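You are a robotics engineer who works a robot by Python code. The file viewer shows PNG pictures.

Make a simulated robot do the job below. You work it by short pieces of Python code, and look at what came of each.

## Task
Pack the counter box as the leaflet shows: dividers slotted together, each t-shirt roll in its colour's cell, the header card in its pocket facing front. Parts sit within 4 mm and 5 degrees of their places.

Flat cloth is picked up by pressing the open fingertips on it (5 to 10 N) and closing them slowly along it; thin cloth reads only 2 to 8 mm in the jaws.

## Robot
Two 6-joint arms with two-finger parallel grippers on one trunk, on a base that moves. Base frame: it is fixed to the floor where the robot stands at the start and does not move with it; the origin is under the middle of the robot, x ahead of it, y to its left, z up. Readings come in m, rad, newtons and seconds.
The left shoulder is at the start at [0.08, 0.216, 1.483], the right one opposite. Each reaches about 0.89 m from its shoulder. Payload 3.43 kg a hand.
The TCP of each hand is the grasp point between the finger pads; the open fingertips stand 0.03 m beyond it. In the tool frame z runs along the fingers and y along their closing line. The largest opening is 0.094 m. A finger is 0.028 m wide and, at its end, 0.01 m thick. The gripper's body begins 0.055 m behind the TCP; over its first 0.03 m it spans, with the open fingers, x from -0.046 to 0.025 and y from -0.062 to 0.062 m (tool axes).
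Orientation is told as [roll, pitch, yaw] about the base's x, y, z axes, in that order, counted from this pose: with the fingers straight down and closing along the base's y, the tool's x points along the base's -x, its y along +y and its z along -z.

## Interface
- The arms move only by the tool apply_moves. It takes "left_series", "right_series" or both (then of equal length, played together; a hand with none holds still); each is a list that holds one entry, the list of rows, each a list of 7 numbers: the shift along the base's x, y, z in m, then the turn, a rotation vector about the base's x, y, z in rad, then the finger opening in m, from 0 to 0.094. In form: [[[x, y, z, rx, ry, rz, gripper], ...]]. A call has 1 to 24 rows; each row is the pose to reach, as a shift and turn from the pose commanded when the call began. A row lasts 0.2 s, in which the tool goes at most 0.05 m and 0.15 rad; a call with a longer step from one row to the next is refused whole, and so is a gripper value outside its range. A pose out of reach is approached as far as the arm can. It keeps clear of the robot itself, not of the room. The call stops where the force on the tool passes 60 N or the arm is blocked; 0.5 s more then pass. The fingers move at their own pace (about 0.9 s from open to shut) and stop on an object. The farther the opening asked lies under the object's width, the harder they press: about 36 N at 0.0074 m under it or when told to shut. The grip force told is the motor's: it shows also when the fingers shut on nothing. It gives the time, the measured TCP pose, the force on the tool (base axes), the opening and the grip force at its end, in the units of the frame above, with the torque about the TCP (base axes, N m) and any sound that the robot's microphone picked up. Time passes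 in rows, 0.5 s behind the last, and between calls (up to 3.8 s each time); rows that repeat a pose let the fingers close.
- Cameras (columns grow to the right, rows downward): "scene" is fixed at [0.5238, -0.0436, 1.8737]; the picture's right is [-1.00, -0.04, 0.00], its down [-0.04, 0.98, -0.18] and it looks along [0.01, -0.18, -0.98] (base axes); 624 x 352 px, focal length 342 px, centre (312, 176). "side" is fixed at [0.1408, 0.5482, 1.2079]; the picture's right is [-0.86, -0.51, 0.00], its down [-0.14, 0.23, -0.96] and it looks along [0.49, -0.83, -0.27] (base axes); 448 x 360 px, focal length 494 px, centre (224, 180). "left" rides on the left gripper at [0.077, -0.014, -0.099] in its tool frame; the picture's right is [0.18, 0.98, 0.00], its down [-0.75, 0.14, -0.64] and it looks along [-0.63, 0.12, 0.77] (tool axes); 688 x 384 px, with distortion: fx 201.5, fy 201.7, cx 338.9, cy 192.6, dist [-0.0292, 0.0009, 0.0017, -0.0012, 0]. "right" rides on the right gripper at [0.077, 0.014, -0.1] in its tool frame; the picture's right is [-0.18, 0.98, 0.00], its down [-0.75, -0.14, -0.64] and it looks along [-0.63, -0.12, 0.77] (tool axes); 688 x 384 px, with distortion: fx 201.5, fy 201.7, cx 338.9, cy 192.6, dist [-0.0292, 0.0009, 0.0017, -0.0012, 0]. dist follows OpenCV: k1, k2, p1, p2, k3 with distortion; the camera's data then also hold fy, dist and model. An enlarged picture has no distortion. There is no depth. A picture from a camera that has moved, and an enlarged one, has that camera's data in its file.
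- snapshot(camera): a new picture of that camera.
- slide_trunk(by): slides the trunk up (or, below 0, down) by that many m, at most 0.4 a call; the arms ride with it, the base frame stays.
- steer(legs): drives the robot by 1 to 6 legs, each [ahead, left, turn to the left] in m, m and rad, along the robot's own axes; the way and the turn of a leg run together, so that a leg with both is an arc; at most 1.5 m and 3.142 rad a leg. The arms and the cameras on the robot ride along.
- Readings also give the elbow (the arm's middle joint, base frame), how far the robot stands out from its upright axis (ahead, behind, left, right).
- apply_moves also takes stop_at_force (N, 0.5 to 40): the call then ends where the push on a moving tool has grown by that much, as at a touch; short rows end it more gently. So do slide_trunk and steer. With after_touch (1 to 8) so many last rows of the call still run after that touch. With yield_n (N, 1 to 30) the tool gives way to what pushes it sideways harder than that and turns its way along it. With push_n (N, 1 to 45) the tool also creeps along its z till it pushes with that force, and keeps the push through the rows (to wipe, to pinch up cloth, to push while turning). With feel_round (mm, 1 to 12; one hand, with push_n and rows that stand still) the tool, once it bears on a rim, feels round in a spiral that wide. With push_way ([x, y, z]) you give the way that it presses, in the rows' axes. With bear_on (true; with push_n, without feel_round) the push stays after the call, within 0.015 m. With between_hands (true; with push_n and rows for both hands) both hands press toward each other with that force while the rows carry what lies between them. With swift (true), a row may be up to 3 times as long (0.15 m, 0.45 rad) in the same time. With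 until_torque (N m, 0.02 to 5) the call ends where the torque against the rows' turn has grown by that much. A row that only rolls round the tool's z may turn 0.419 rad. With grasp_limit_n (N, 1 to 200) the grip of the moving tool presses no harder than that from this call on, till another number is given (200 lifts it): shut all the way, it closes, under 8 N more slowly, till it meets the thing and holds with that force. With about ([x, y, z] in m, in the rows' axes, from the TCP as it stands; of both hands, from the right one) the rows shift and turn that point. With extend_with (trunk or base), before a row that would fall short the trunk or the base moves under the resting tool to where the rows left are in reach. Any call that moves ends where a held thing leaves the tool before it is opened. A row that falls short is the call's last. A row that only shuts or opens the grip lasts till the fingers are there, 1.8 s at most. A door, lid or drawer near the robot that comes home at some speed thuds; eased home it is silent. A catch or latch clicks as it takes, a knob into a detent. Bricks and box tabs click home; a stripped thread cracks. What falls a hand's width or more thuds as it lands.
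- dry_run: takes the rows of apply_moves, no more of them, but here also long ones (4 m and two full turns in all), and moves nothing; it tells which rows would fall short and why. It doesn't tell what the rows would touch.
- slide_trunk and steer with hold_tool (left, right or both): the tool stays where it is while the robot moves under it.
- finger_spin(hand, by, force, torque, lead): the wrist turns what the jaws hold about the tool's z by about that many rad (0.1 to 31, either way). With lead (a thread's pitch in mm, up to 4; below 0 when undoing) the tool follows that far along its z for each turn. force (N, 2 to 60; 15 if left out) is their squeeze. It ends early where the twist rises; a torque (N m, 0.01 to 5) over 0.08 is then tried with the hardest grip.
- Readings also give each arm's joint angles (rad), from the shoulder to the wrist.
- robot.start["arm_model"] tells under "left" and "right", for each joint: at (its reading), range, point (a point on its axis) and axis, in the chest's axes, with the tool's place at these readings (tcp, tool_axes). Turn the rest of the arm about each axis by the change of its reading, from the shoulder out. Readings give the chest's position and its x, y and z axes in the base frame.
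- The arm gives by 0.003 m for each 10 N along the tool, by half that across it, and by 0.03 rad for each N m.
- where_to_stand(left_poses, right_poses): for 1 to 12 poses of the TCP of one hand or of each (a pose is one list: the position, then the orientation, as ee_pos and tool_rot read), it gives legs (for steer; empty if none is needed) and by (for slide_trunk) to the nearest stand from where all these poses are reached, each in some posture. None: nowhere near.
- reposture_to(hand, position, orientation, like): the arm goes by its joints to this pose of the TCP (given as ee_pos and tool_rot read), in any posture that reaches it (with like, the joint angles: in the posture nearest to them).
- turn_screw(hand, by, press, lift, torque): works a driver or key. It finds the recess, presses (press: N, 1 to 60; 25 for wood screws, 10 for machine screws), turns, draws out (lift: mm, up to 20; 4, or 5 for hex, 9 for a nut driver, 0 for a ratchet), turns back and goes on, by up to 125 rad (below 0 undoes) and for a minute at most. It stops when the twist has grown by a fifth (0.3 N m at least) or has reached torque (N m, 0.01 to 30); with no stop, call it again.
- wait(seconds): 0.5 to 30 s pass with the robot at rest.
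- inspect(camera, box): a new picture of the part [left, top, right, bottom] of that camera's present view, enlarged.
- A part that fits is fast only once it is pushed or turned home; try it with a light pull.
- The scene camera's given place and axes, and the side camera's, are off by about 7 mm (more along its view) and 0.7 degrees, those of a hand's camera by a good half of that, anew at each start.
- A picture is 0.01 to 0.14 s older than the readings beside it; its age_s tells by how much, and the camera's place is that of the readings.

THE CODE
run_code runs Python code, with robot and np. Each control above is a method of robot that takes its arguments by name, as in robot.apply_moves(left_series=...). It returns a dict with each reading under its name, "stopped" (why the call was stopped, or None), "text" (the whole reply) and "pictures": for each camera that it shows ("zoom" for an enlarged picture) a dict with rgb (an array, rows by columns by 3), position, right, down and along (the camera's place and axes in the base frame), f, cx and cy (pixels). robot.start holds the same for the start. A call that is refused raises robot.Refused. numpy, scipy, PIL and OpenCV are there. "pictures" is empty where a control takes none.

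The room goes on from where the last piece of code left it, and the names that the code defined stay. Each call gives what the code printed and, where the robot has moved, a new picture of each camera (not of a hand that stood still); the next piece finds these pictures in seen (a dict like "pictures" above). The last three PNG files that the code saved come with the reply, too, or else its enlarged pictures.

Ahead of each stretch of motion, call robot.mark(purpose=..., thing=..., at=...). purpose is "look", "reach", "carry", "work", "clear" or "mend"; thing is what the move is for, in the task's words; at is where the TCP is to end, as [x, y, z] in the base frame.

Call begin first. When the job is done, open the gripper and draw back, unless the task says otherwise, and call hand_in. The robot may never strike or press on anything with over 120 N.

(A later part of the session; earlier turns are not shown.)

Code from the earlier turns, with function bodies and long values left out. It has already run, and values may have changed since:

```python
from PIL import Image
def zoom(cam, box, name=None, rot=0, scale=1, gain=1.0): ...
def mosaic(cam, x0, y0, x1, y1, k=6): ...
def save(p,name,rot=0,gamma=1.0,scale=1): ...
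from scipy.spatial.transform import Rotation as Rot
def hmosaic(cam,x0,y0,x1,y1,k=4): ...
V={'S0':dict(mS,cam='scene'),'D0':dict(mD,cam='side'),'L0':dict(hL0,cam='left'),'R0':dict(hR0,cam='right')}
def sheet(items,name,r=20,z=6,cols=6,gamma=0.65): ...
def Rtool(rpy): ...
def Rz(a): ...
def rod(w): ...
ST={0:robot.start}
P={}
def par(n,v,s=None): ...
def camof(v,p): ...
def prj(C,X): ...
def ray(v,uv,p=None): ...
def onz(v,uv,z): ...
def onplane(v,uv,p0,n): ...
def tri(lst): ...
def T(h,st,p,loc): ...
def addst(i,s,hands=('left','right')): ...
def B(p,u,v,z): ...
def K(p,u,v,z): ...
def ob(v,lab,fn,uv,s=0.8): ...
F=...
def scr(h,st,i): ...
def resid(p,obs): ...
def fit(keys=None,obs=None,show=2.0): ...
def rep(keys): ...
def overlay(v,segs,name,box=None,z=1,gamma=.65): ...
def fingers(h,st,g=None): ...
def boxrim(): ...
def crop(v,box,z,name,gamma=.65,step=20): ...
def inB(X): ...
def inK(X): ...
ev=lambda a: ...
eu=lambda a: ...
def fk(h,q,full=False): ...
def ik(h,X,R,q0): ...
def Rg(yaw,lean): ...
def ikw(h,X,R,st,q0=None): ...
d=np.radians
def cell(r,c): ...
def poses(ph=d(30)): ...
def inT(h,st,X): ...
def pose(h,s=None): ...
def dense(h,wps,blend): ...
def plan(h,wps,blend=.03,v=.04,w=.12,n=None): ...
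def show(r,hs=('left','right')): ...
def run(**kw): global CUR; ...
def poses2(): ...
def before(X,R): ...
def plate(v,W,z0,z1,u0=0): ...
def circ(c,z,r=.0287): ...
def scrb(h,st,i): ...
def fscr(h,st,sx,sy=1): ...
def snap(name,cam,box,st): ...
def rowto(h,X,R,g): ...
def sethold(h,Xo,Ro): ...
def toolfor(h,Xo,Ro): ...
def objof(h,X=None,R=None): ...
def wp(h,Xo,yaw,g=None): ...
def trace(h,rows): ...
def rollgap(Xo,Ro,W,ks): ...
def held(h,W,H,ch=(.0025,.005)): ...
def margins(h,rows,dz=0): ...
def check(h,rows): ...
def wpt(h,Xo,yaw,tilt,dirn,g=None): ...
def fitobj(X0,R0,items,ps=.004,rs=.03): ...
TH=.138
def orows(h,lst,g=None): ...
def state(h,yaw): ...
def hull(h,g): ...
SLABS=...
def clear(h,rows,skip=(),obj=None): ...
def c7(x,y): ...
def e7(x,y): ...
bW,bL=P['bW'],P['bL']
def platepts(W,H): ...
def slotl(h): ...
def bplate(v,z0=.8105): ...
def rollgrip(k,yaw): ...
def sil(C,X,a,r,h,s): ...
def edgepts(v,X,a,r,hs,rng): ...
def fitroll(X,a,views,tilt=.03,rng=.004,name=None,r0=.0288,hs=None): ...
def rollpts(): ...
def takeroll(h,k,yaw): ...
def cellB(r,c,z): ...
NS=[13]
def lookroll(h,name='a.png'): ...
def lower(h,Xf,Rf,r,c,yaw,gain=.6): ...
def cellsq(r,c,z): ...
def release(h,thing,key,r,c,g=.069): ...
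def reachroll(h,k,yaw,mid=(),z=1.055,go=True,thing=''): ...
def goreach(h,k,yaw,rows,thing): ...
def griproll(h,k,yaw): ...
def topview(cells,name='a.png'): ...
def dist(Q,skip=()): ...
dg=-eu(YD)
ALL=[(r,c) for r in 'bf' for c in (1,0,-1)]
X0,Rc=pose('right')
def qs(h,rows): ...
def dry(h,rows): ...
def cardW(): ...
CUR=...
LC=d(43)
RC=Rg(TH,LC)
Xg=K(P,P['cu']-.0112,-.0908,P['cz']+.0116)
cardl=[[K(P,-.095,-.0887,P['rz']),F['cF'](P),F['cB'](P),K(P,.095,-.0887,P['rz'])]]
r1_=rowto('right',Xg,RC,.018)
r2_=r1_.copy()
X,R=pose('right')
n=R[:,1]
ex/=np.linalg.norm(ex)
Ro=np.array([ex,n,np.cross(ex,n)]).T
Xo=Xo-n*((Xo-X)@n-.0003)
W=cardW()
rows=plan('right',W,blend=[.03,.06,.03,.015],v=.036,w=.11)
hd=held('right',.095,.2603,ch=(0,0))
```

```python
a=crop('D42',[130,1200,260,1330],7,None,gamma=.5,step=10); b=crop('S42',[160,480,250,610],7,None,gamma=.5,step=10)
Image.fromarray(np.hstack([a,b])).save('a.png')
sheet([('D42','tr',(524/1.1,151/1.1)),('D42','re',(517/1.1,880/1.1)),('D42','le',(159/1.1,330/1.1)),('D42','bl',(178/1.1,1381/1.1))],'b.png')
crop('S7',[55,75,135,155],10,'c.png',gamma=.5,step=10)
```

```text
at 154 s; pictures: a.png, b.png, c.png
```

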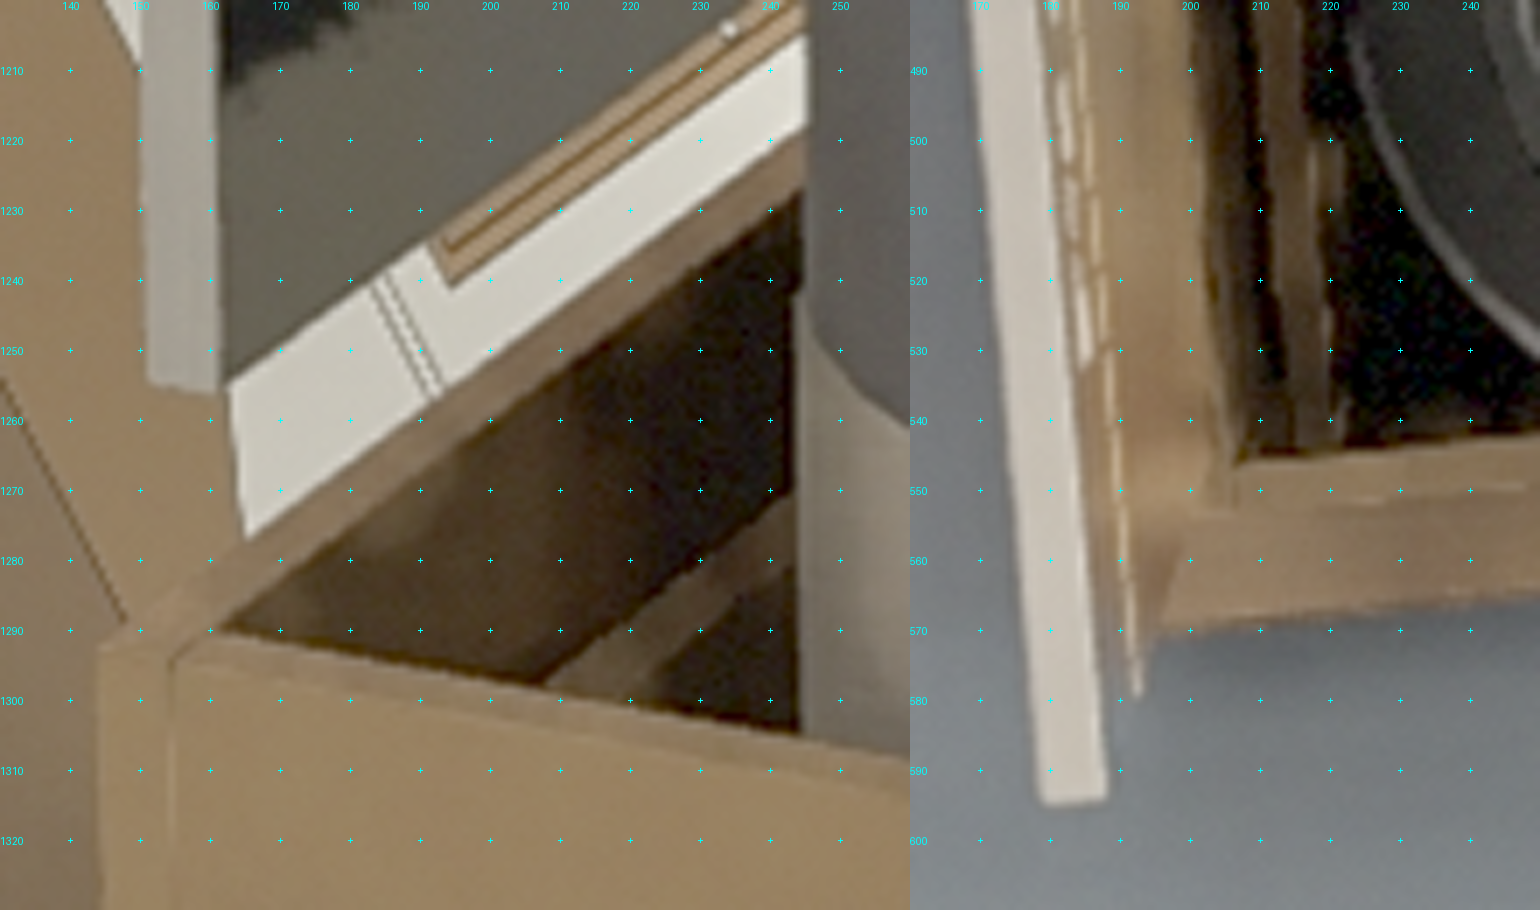

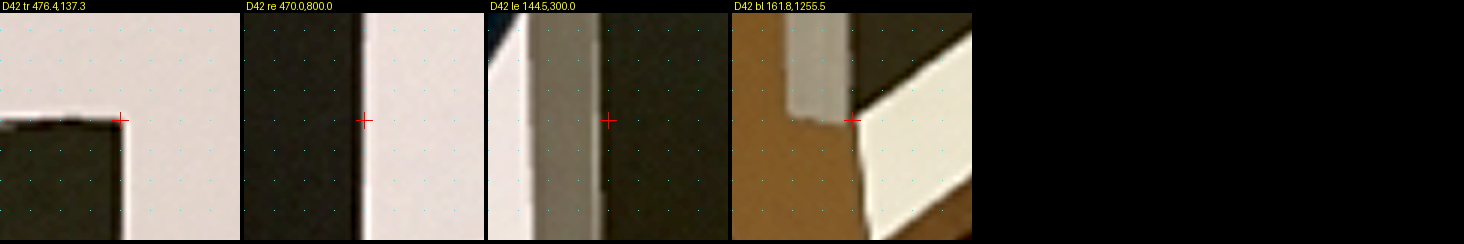

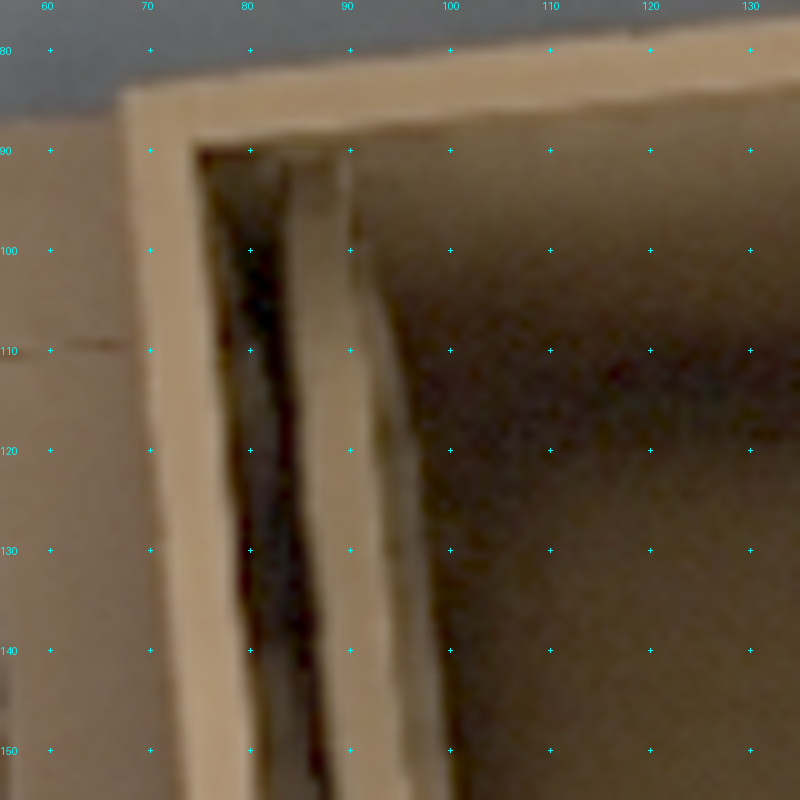

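```python
Xo,Ro=objof('right'); H=.2603; w=.095
Xf,Rf=fitobj(Xo,Ro,[('D42',(w,.0015,0),(161.5,1255.8)),('D42',(w,-.0015,0),(151,1254.6)),('D42',(-w,.0015,H),(476.7,137.5)),('D42',[(-w,.0015,H),(-w,.0015,0)],(469.8,800)),('D42',[(w,.0015,H),(w,.0015,0)],(143.2,300)),
('S42',(w,-.0015,H),(178.4,595)),('S42',(w,.0015,H),(188.2,594)),('S42',[(w,-.0015,H),(-w,-.0015,H)],(169.3,490)),('S42',[(w,0,H),(-w,0,H)],(344/2.2,665/2.2))])
print(inB(Xo),inB(Xf),Rot.from_matrix(Rz(-TH-d(90))@Rf).as_rotvec().round(4))
print('foot corners',inB(Xf+Rf@[w,0,0]),inB(Xf+Rf@[-w,0,0]),'top',inB(Xf+Rf@[0,0,H]))
print('box inner corner',inB(tri([('D42',(160.7,1289.7)),('S42',(206.3,546.5))])[0]))
```

```text
res [ 0.2  0.4 -0.2 -0.4 -0.3 -0.1  0.1 -0.1  0.2 -0.1 -0.3 -0.1  0.1 -0.7] sd [0.6 0.7 0.2 2.8 2.1 1. ]
[ 6.930e+01 -9.000e-01  9.277e+02] [6.94e+01 8.00e-01 9.29e+02] [-0.0002 -0.0056 -0.0009]
foot corners [ 69.6  95.8 929.6] [ 69.3 -94.2 928.5] top [ 6.9400e+01 -7.0000e-01  1.1893e+03]
box inner corner [ 67.8  97.2 921.4]
at 154 s; pictures: none, as the robot has not moved
```

```python
sethold('right',Xf,Rf); YC=TH+d(90)
Rt=Rz(YC)@rod([0,-.0025,0])
def crow(u,z,v=0.0): return rowto('right',*toolfor('right',B(P,u,v,z),Rt),0)
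rows=np.array([crow(.067,.9285),crow(.0645,.927),crow(.064,.9245),crow(.064,.921),crow(.064,.9168)])
check('right',rows); run(right=rows,stop_at_force=4); state('right',YC)
ST[43]=CUR
V['D43']=dict(mosaic('side',150,30,270,265,k=6),cam='side',st=43)
V['S43']=dict(mosaic('scene',270,175,330,285),cam='scene',st=43)
hd=held('right',.095,.2603,ch=(0,0))
a=overlay('D43',hd,None,[130,1200,260,1330],6,.5); b=overlay('S43',hd,None,[160,480,250,610],6,.5); c=overlay('D43',hd,None,[450,730,520,860],6,.5)
Image.fromarray(np.hstack([a,b,c])).save('a.png')
```

```text
right 5 rows; min margin (0.07, 5) | dry: every row is in reach
t 154.9 stopped: None
right [0.548, -0.0845, 1.1882] [-0.003, -0.747, 1.706] F [0.3, -0.3, -0.8] M [-0.01, 0.0, 0.03] gap 0.0022 36.8 q [-0.131, 0.33, 0.0, 1.887, 0.784, -1.909, -0.983]
right joints allow a turn about the tool's z of: [3.84, -1.92] | trunk travel left (down, up): [-0.839, 0.001] | robot x, y, heading: [0.039, -0.1646, 0.204] | chest position: [0.0394, -0.1666, 1.5079]
obj [64.0, 2.5, 917.4] [-0.0002 -0.0056 -0.0009]
at 155 s; pictures: scene, right, side, a.png
```

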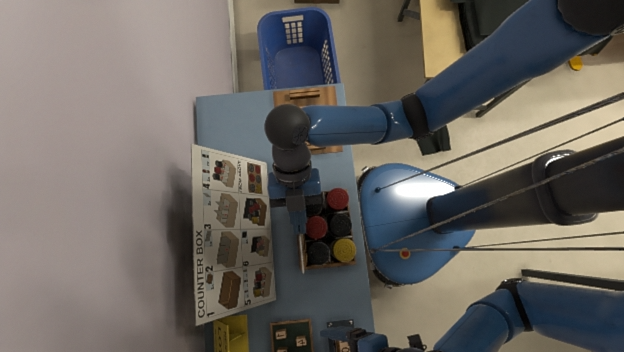

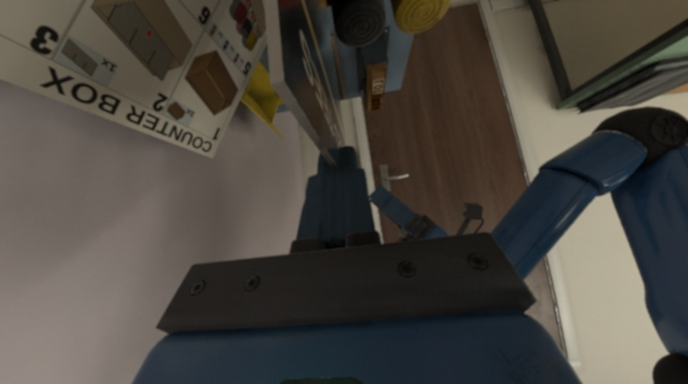

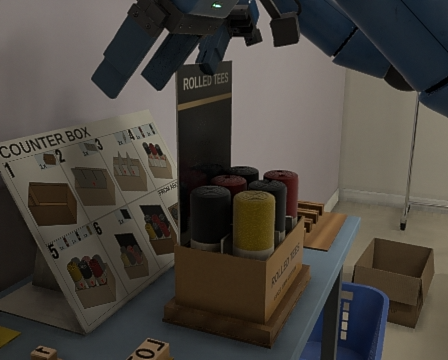

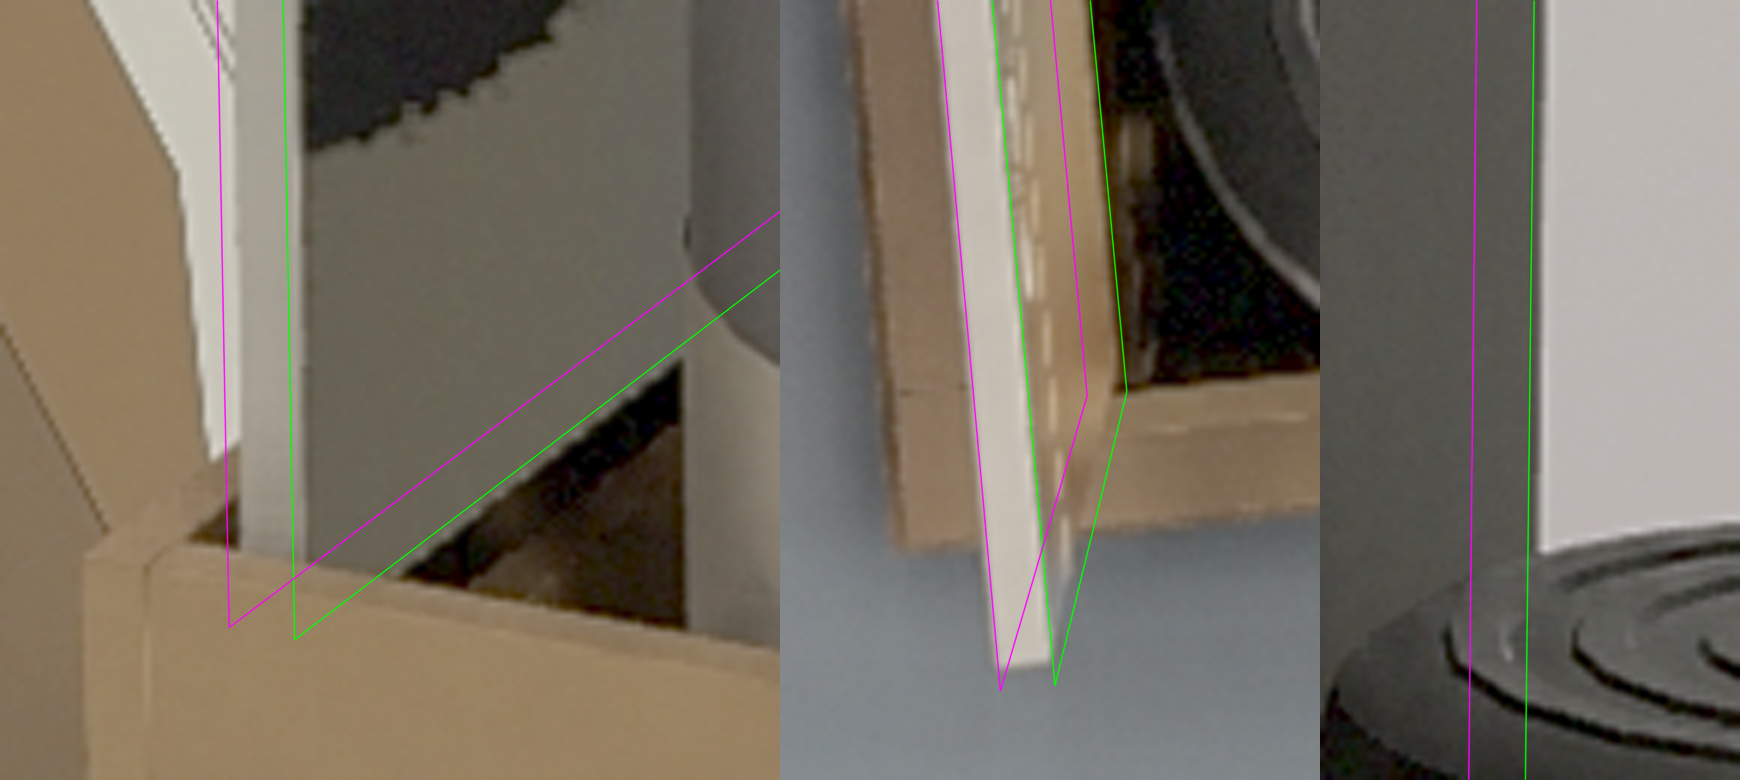

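```python
Xo,Ro=objof('right'); sethold('right',Xo-.0013*ev(TH)-.0002*eu(TH),Ro)
Rt=Rz(YC)@rod([0,-.004,0])
rows=np.array([crow(.0655,.9175),crow(.067,.9175),crow(.0678,.917),crow(.0678,.915),crow(.0678,.912),crow(.0676,.907),crow(.0668,.895),crow(.066,.875),crow(.0658,.85),crow(.0658,.828),crow(.0658,.817),crow(.0658,.812),crow(.0658,.809)])
check('right',rows); run(right=rows,stop_at_force=7); state('right',YC)
ST[44]=CUR
V['D44']=dict(mosaic('side',150,100,320,290,k=6),cam='side',st=44)
V['S44']=dict(mosaic('scene',275,175,365,285),cam='scene',st=44)
ideal=[[B(P,.0643,v,z) for v,z in [(-.095,.811),(-.095,1.0713),(.095,1.0713),(.095,.811)]]]
overlay('D44',ideal+boxrim(),'a.png',z=1.3,gamma=.5); overlay('S44',ideal,'b.png',z=2,gamma=.5)
```

```text
right 13 rows; min margin (0.1, 5) | dry: every row is in reach
t 161.0 stopped: stopped in row 13 (right hand): the force on the tool changed by as much as was asked; the commanded pose now lies on the row's line, as far along as the tool got
right [0.55, -0.086, 1.0824] [-0.001, -0.747, 1.706] F [0.3, 0.0, 0.9] M [0.06, 0.02, 0.02] gap 0.0022 36.2 q [-0.127, 0.229, 0.0, 1.676, 0.735, -1.684, -1.204]
right joints allow a turn about the tool's z of: [4.189, -1.745] | trunk travel left (down, up): [-0.84, 0.0] | robot x, y, heading: [0.0391, -0.1646, 0.204] | chest position: [0.0394, -0.1666, 1.5079] | stopped in row 13 (right hand): the force on the tool changed by as much as was asked; the commanded pose now lies on the row's line, as far along as the tool got
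obj [65.2, -0.6, 811.6] [ 0.0012 -0.0056  0.0005]
at 161 s; pictures: scene, right, side, a.png, b.png
```

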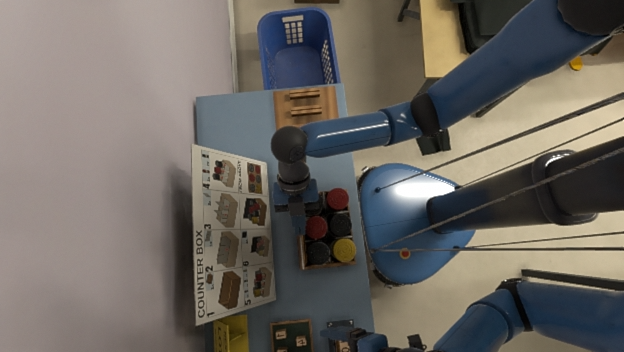

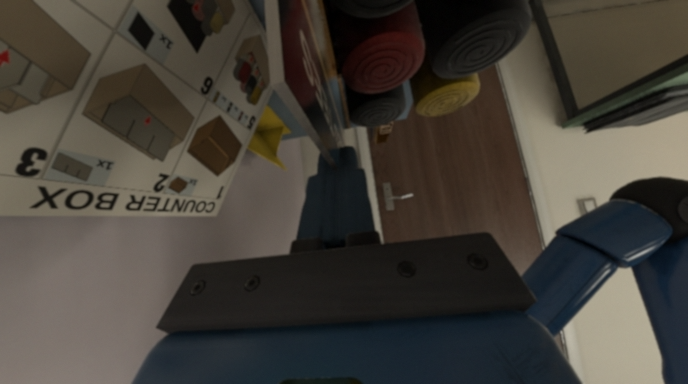

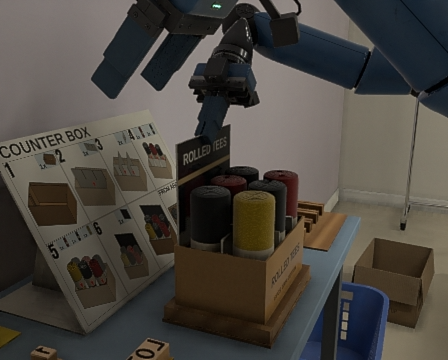

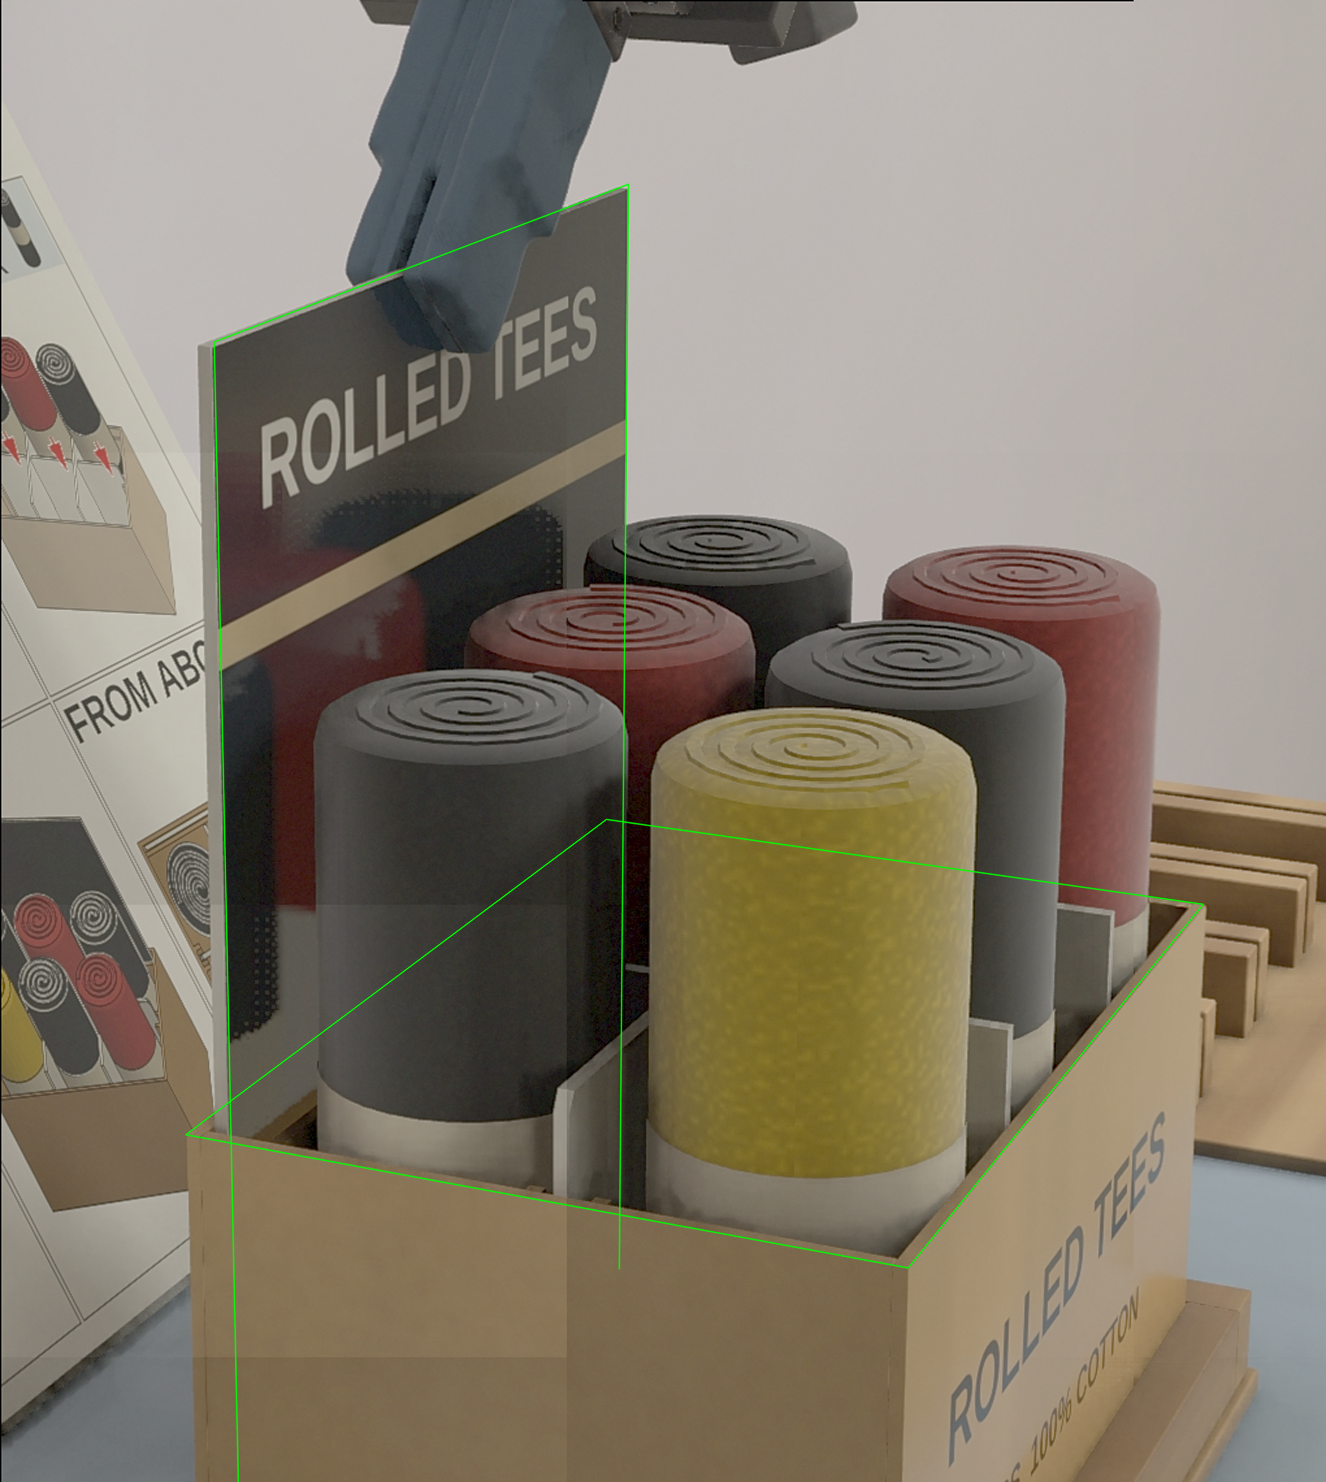

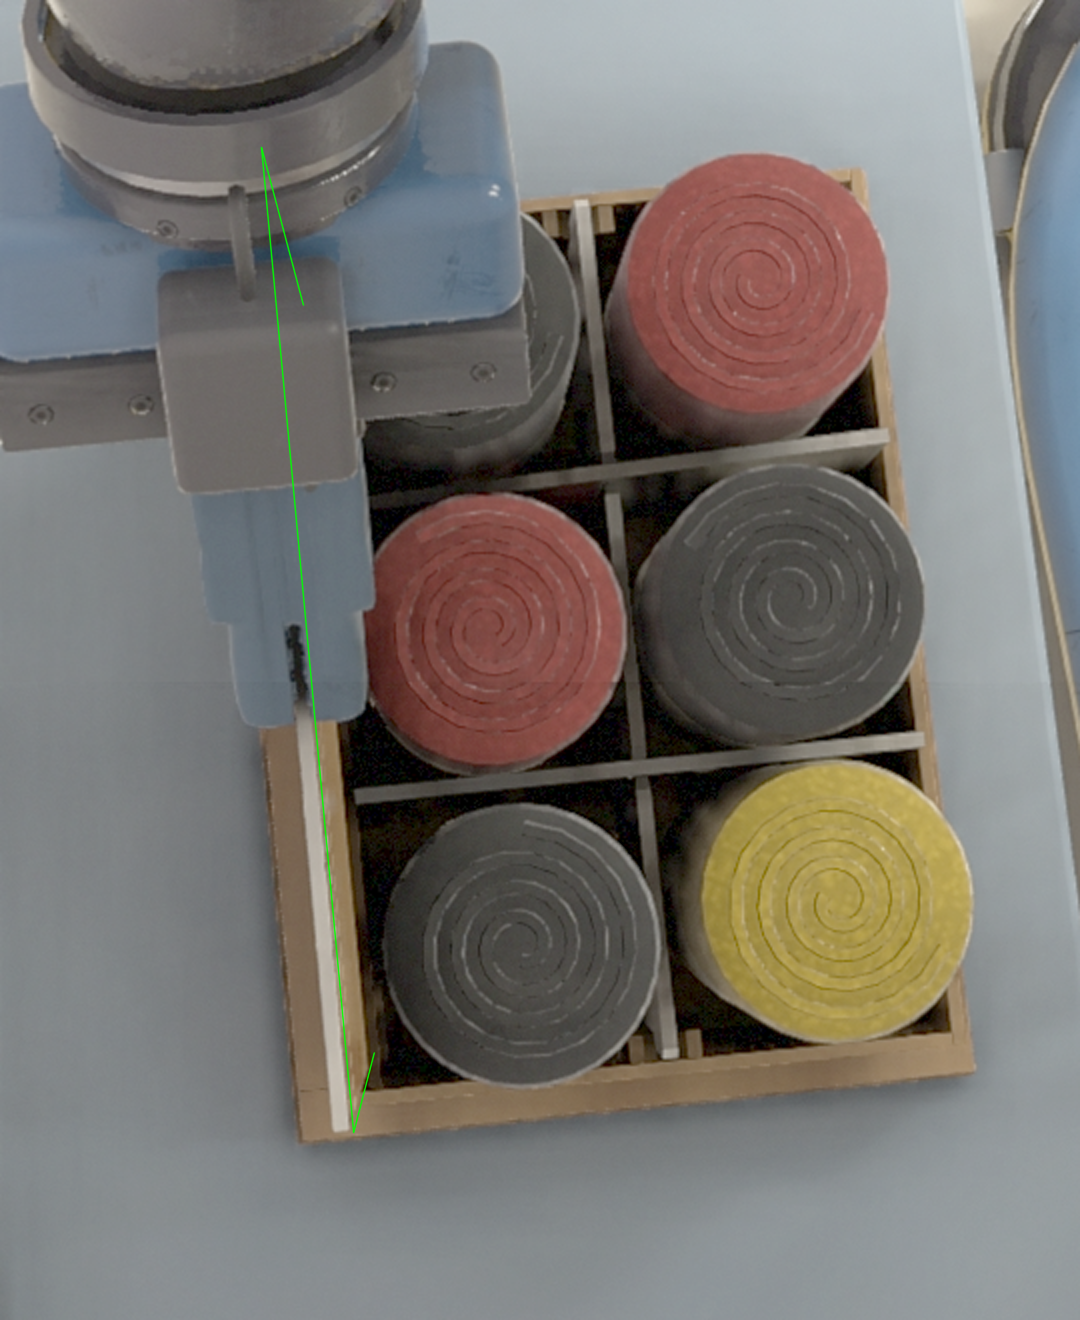

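```python
Xe=B(P,.05,-.27,1.15)
robot.mark(purpose='clear',thing='header card',at=Xe.round(4).tolist())
run(right=[[0,0,0,0,0,0,.03]])
SLABS['card']=(B(P,.066,0,0),TH,.002,.096,1.072)
X0,Rc=pose('right')
rows=plan('right',[(X0-.04*ev(TH)+[0,0,.05],Rc,.05),(Xe,Rg(TH+d(35),LC),.08)],blend=.02); check('right',rows); clear('right',rows)
run(right=rows)
ST[45]=CUR
V['D45']=dict(mosaic('side',150,110,320,300,k=6),cam='side',st=45)
V['S45']=dict(mosaic('scene',285,180,365,280),cam='scene',st=45)
crop('S45',[0,0,480,600],2.5,'a.png',gamma=.5,step=1000); overlay('D45',[],'b.png',z=1.3,gamma=.55)
```

```text
t 161.8 stopped: None
right [0.552, -0.084, 1.0807] [0.0, -0.747, 1.71] F [-0.2, -0.4, 0.1] M [-0.01, 0.02, -0.03] gap 0.03 0.0 q [-0.127, 0.234, 0.0, 1.667, 0.738, -1.688, -1.213]
left_mean force: [0.11, -0.14, -0.15] | right_mean force: [-0.16, 0.0, 0.74] | right joints allow a turn about the tool's z of: [4.189, -1.745] | trunk travel left (down, up): [-0.84, 0.0] | robot x, y, heading: [0.039, -0.1646, 0.204] | chest position: [0.0392, -0.1666, 1.5079]
right 12 rows; min margin (0.16, 5) | dry: every row is in reach
hand [(13, 'card'), (15, 'card'), (23, 'card'), (37, 'card'), (40, 'card'), (45, 'card'), (56, 'card'), (70, 'card'), (84, 'card'), (101, 'card'), (118, 'card'), (129, 'card')]
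t 164.5 stopped: None
right [0.5696, -0.3432, 1.1507] [0.007, -0.751, 0.742] F [-0.1, -0.9, -0.6] M [-0.05, 0.02, -0.01] gap 0.0794 0.0 q [0.449, -0.003, 0.0, 2.197, 0.616, -1.7, -0.752]
right joints allow a turn about the tool's z of: [3.665, -2.094] | trunk travel left (down, up): [-0.84, 0.0] | robot x, y, heading: [0.039, -0.1646, 0.204] | chest position: [0.0391, -0.1666, 1.5079]
at 165 s; pictures: scene, right, side, a.png, b.png
```

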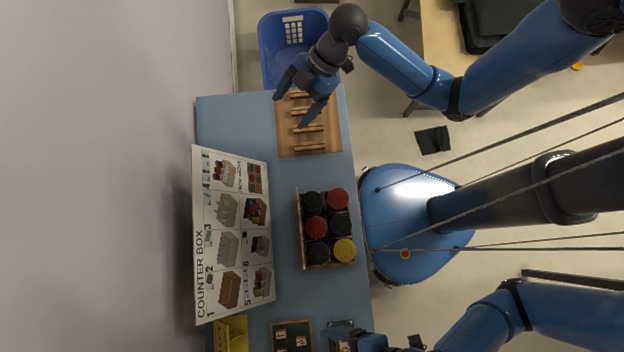

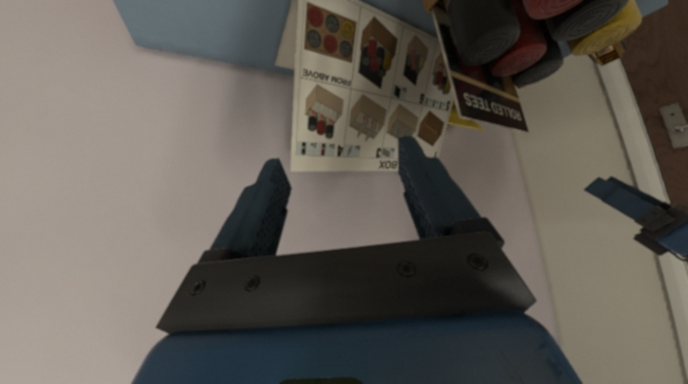

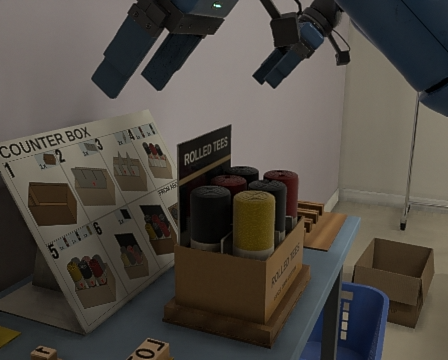

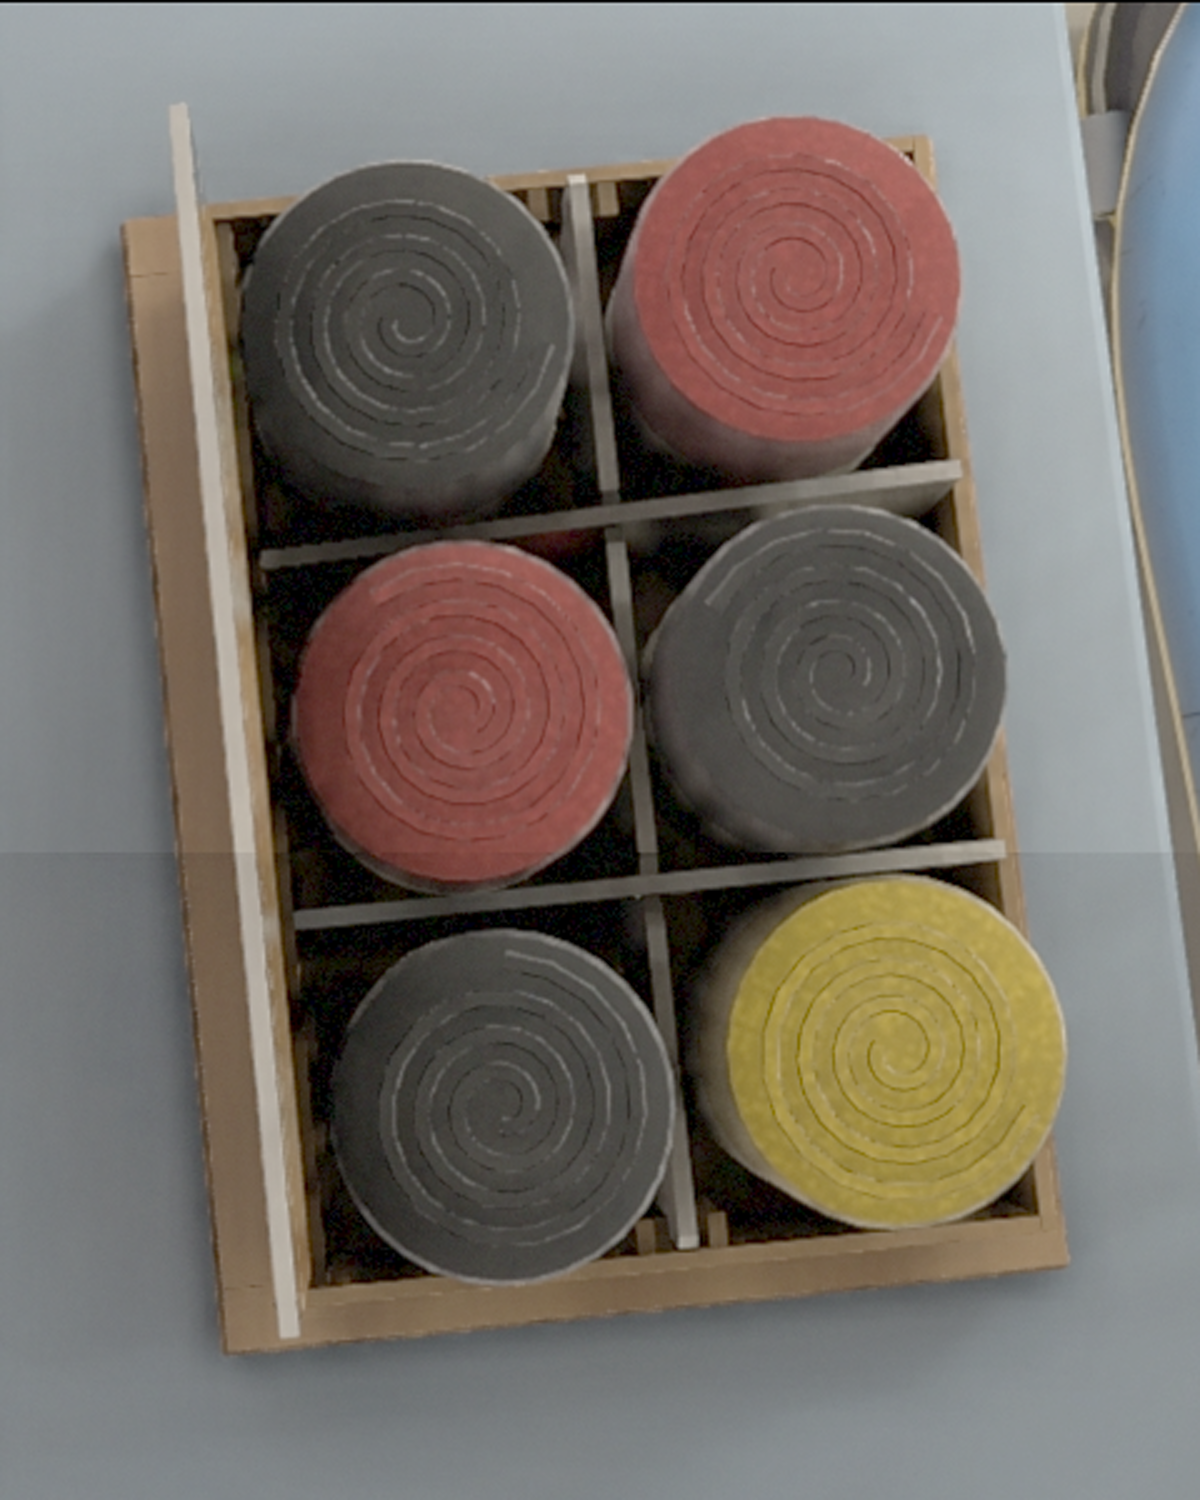

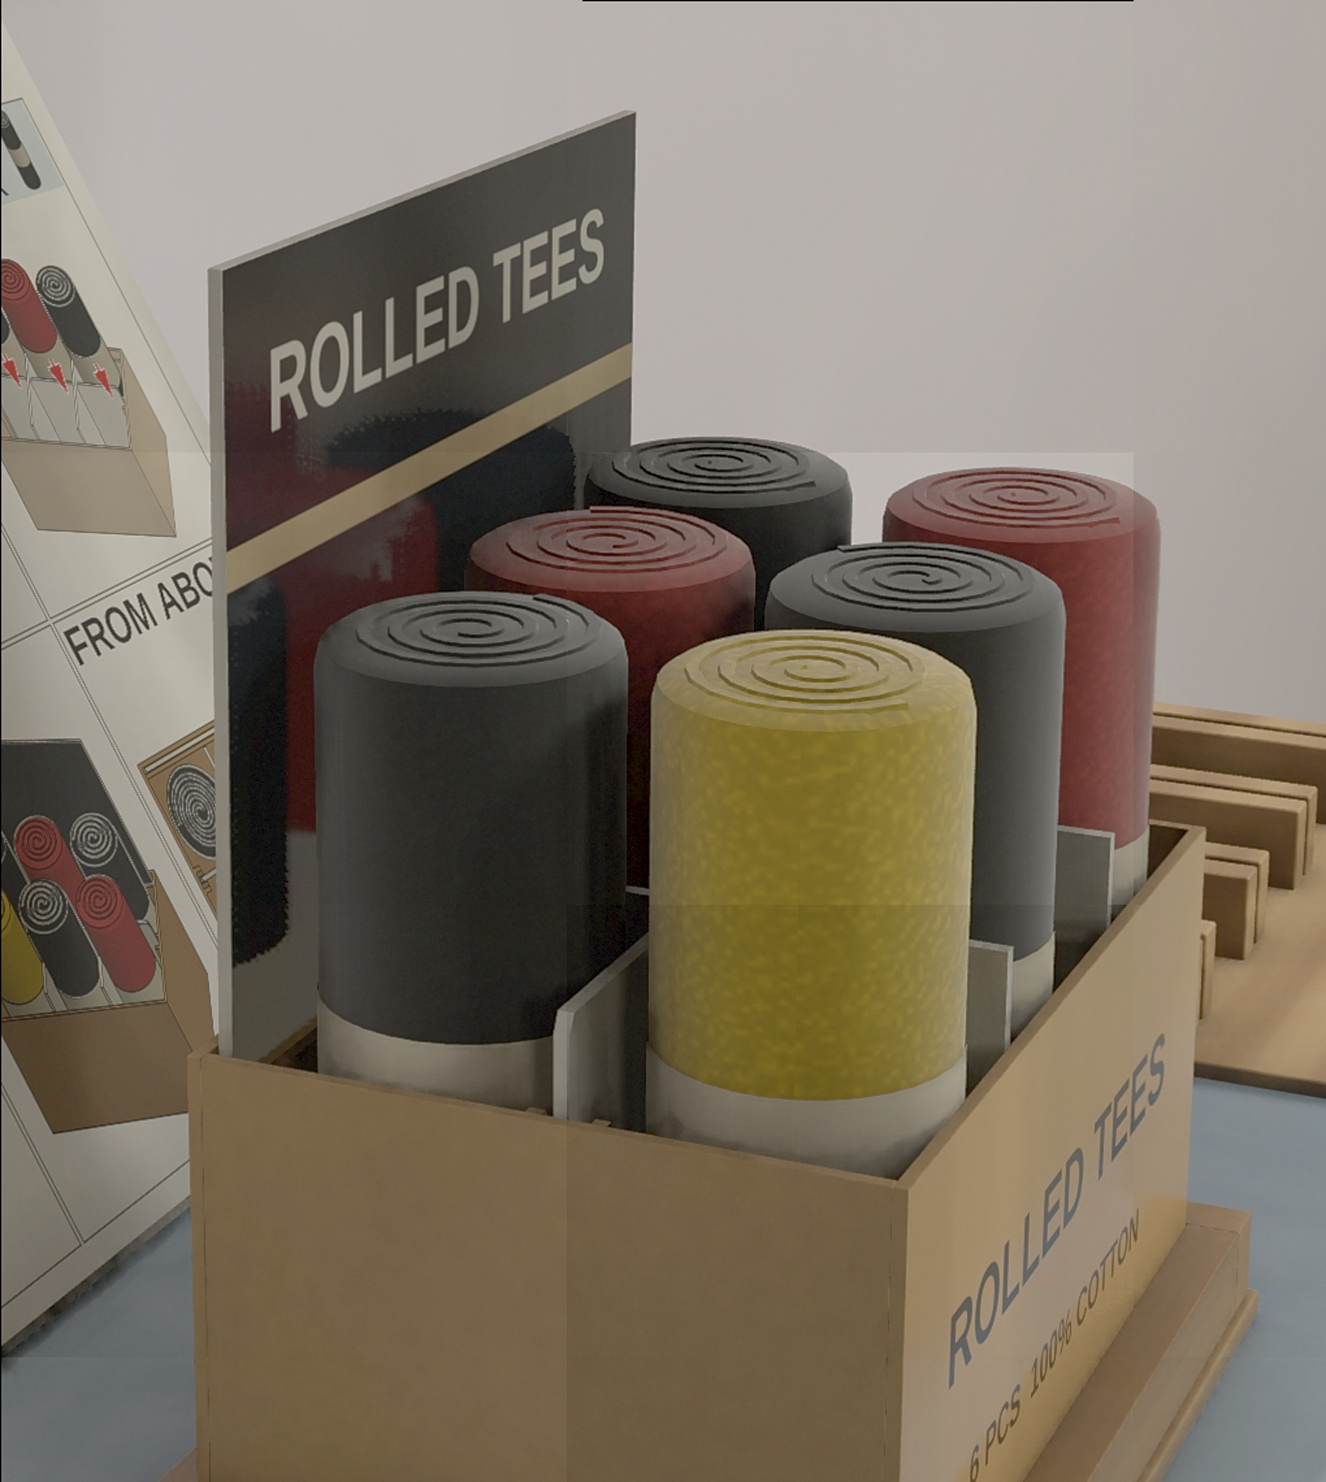

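```python
s=lambda x,y:('S45',(x/2.5,y/2.5)); e=lambda x,y:('D45',(x/1.3,y/1.3))
Xb,Rb=fitobj(B(P,0,0,P['bz']),Rz(P['byaw']),[(v,l,uv) for (v,uv),l in [(s(926,135),(-bW,-bL,0)),(s(1060,1230),(-bW,bL,0)),(e(1205,827),(-bW,-bL,0)),(e(909,1190),(-bW,bL,0)),(e(187,1057),(bW,bL,0))]],rs=.003)
def loc(X): return Rb.T@(X-Xb)*1e3+[0,0,110]
print('box moved',inB(Xb))
for k,a,b,t in [('back left black',s(503,1106),e(472,628),(29.55,65.9)),('back mid red',s(463,709),e(610,540),(29.55,0)),('back right black',s(406,320),e(718,462),(29.55,-65.9)),('front left yellow',s(897,1050),e(814,669),(-36.25,65.9)),('front mid black',s(839,671),e(918,577),(-36.25,0)),('front right red',s(799,274),e(1022,495),(-36.25,-65.9))]:
    X,r=tri([a,b]); o=loc(X)-[*t,190]; print(k,o.round(1),round(np.linalg.norm(o),1),r)
for k,a,b,t in [('card L',s(299,1336),e(223,270),(64.3,95,260)),('card R',s(187,103),e(636,112),(64.3,-95,260)),('x1 front',s(1005,857),e(1007,949),(-67.2,34.5,130)),('x2 front',s(962,477),e(1109,836),(-67.2,-31.5,130)),('long L',s(697,1236),e(574,1012),(-4.85,94.2,130))]:
    X,r=tri([a,b]); print(k,(loc(X)-t).round(1),r)
for k,a,t in [('x1 back',s(296,922),(60.5,33,130)),('x2 back',s(261,562),(60.5,-33,130))]: print(k,(loc(onz(*a,.941))-t).round(1))
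```

```text
res [-0.3  0.1 -0.9  0.5  0.1 -0.1  0.5  0.   0.1 -0. ] sd [0.1 0.2 0.2 1.1 1.6 1. ]
box moved [-4.000e-01  1.000e-01  9.214e+02]
back left black [-1.5  0.2 -0.7] 1.7 [0.1, 0.1]
back mid red [-1.5  0.4 -0.6] 1.7 [0.2, 0.2]
back right black [ 1.5 -0.3 -0.5] 1.6 [0.1, 0.1]
front left yellow [-2.  -2.3 -0.8] 3.1 [0.2, 0.2]
front mid black [ 0.1  0.3 -0.7] 0.7 [0.2, 0.2]
front right red [-0.5 -1.4 -0.6] 1.6 [0.3, 0.3]
card L [-1.  -0.5 -1.2] [0.2, 0.2]
card R [-1.2 -0.9 -1.3] [0.1, 0.1]
x1 front [ 0.2 -0.8 -0.4] [0.2, 0.2]
x2 front [-0.2 -3.1 -0.7] [0.3, 0.3]
long L [ 0.  -0.4 -0.8] [0.1, 0.1]
x1 back [-0.  -0.6 -0.4]
x2 back [ 0.2  0.9 -0.3]
at 165 s; pictures: none, as the robot has not moved
```

Request:
hand_in()

```text
Handed in.
```

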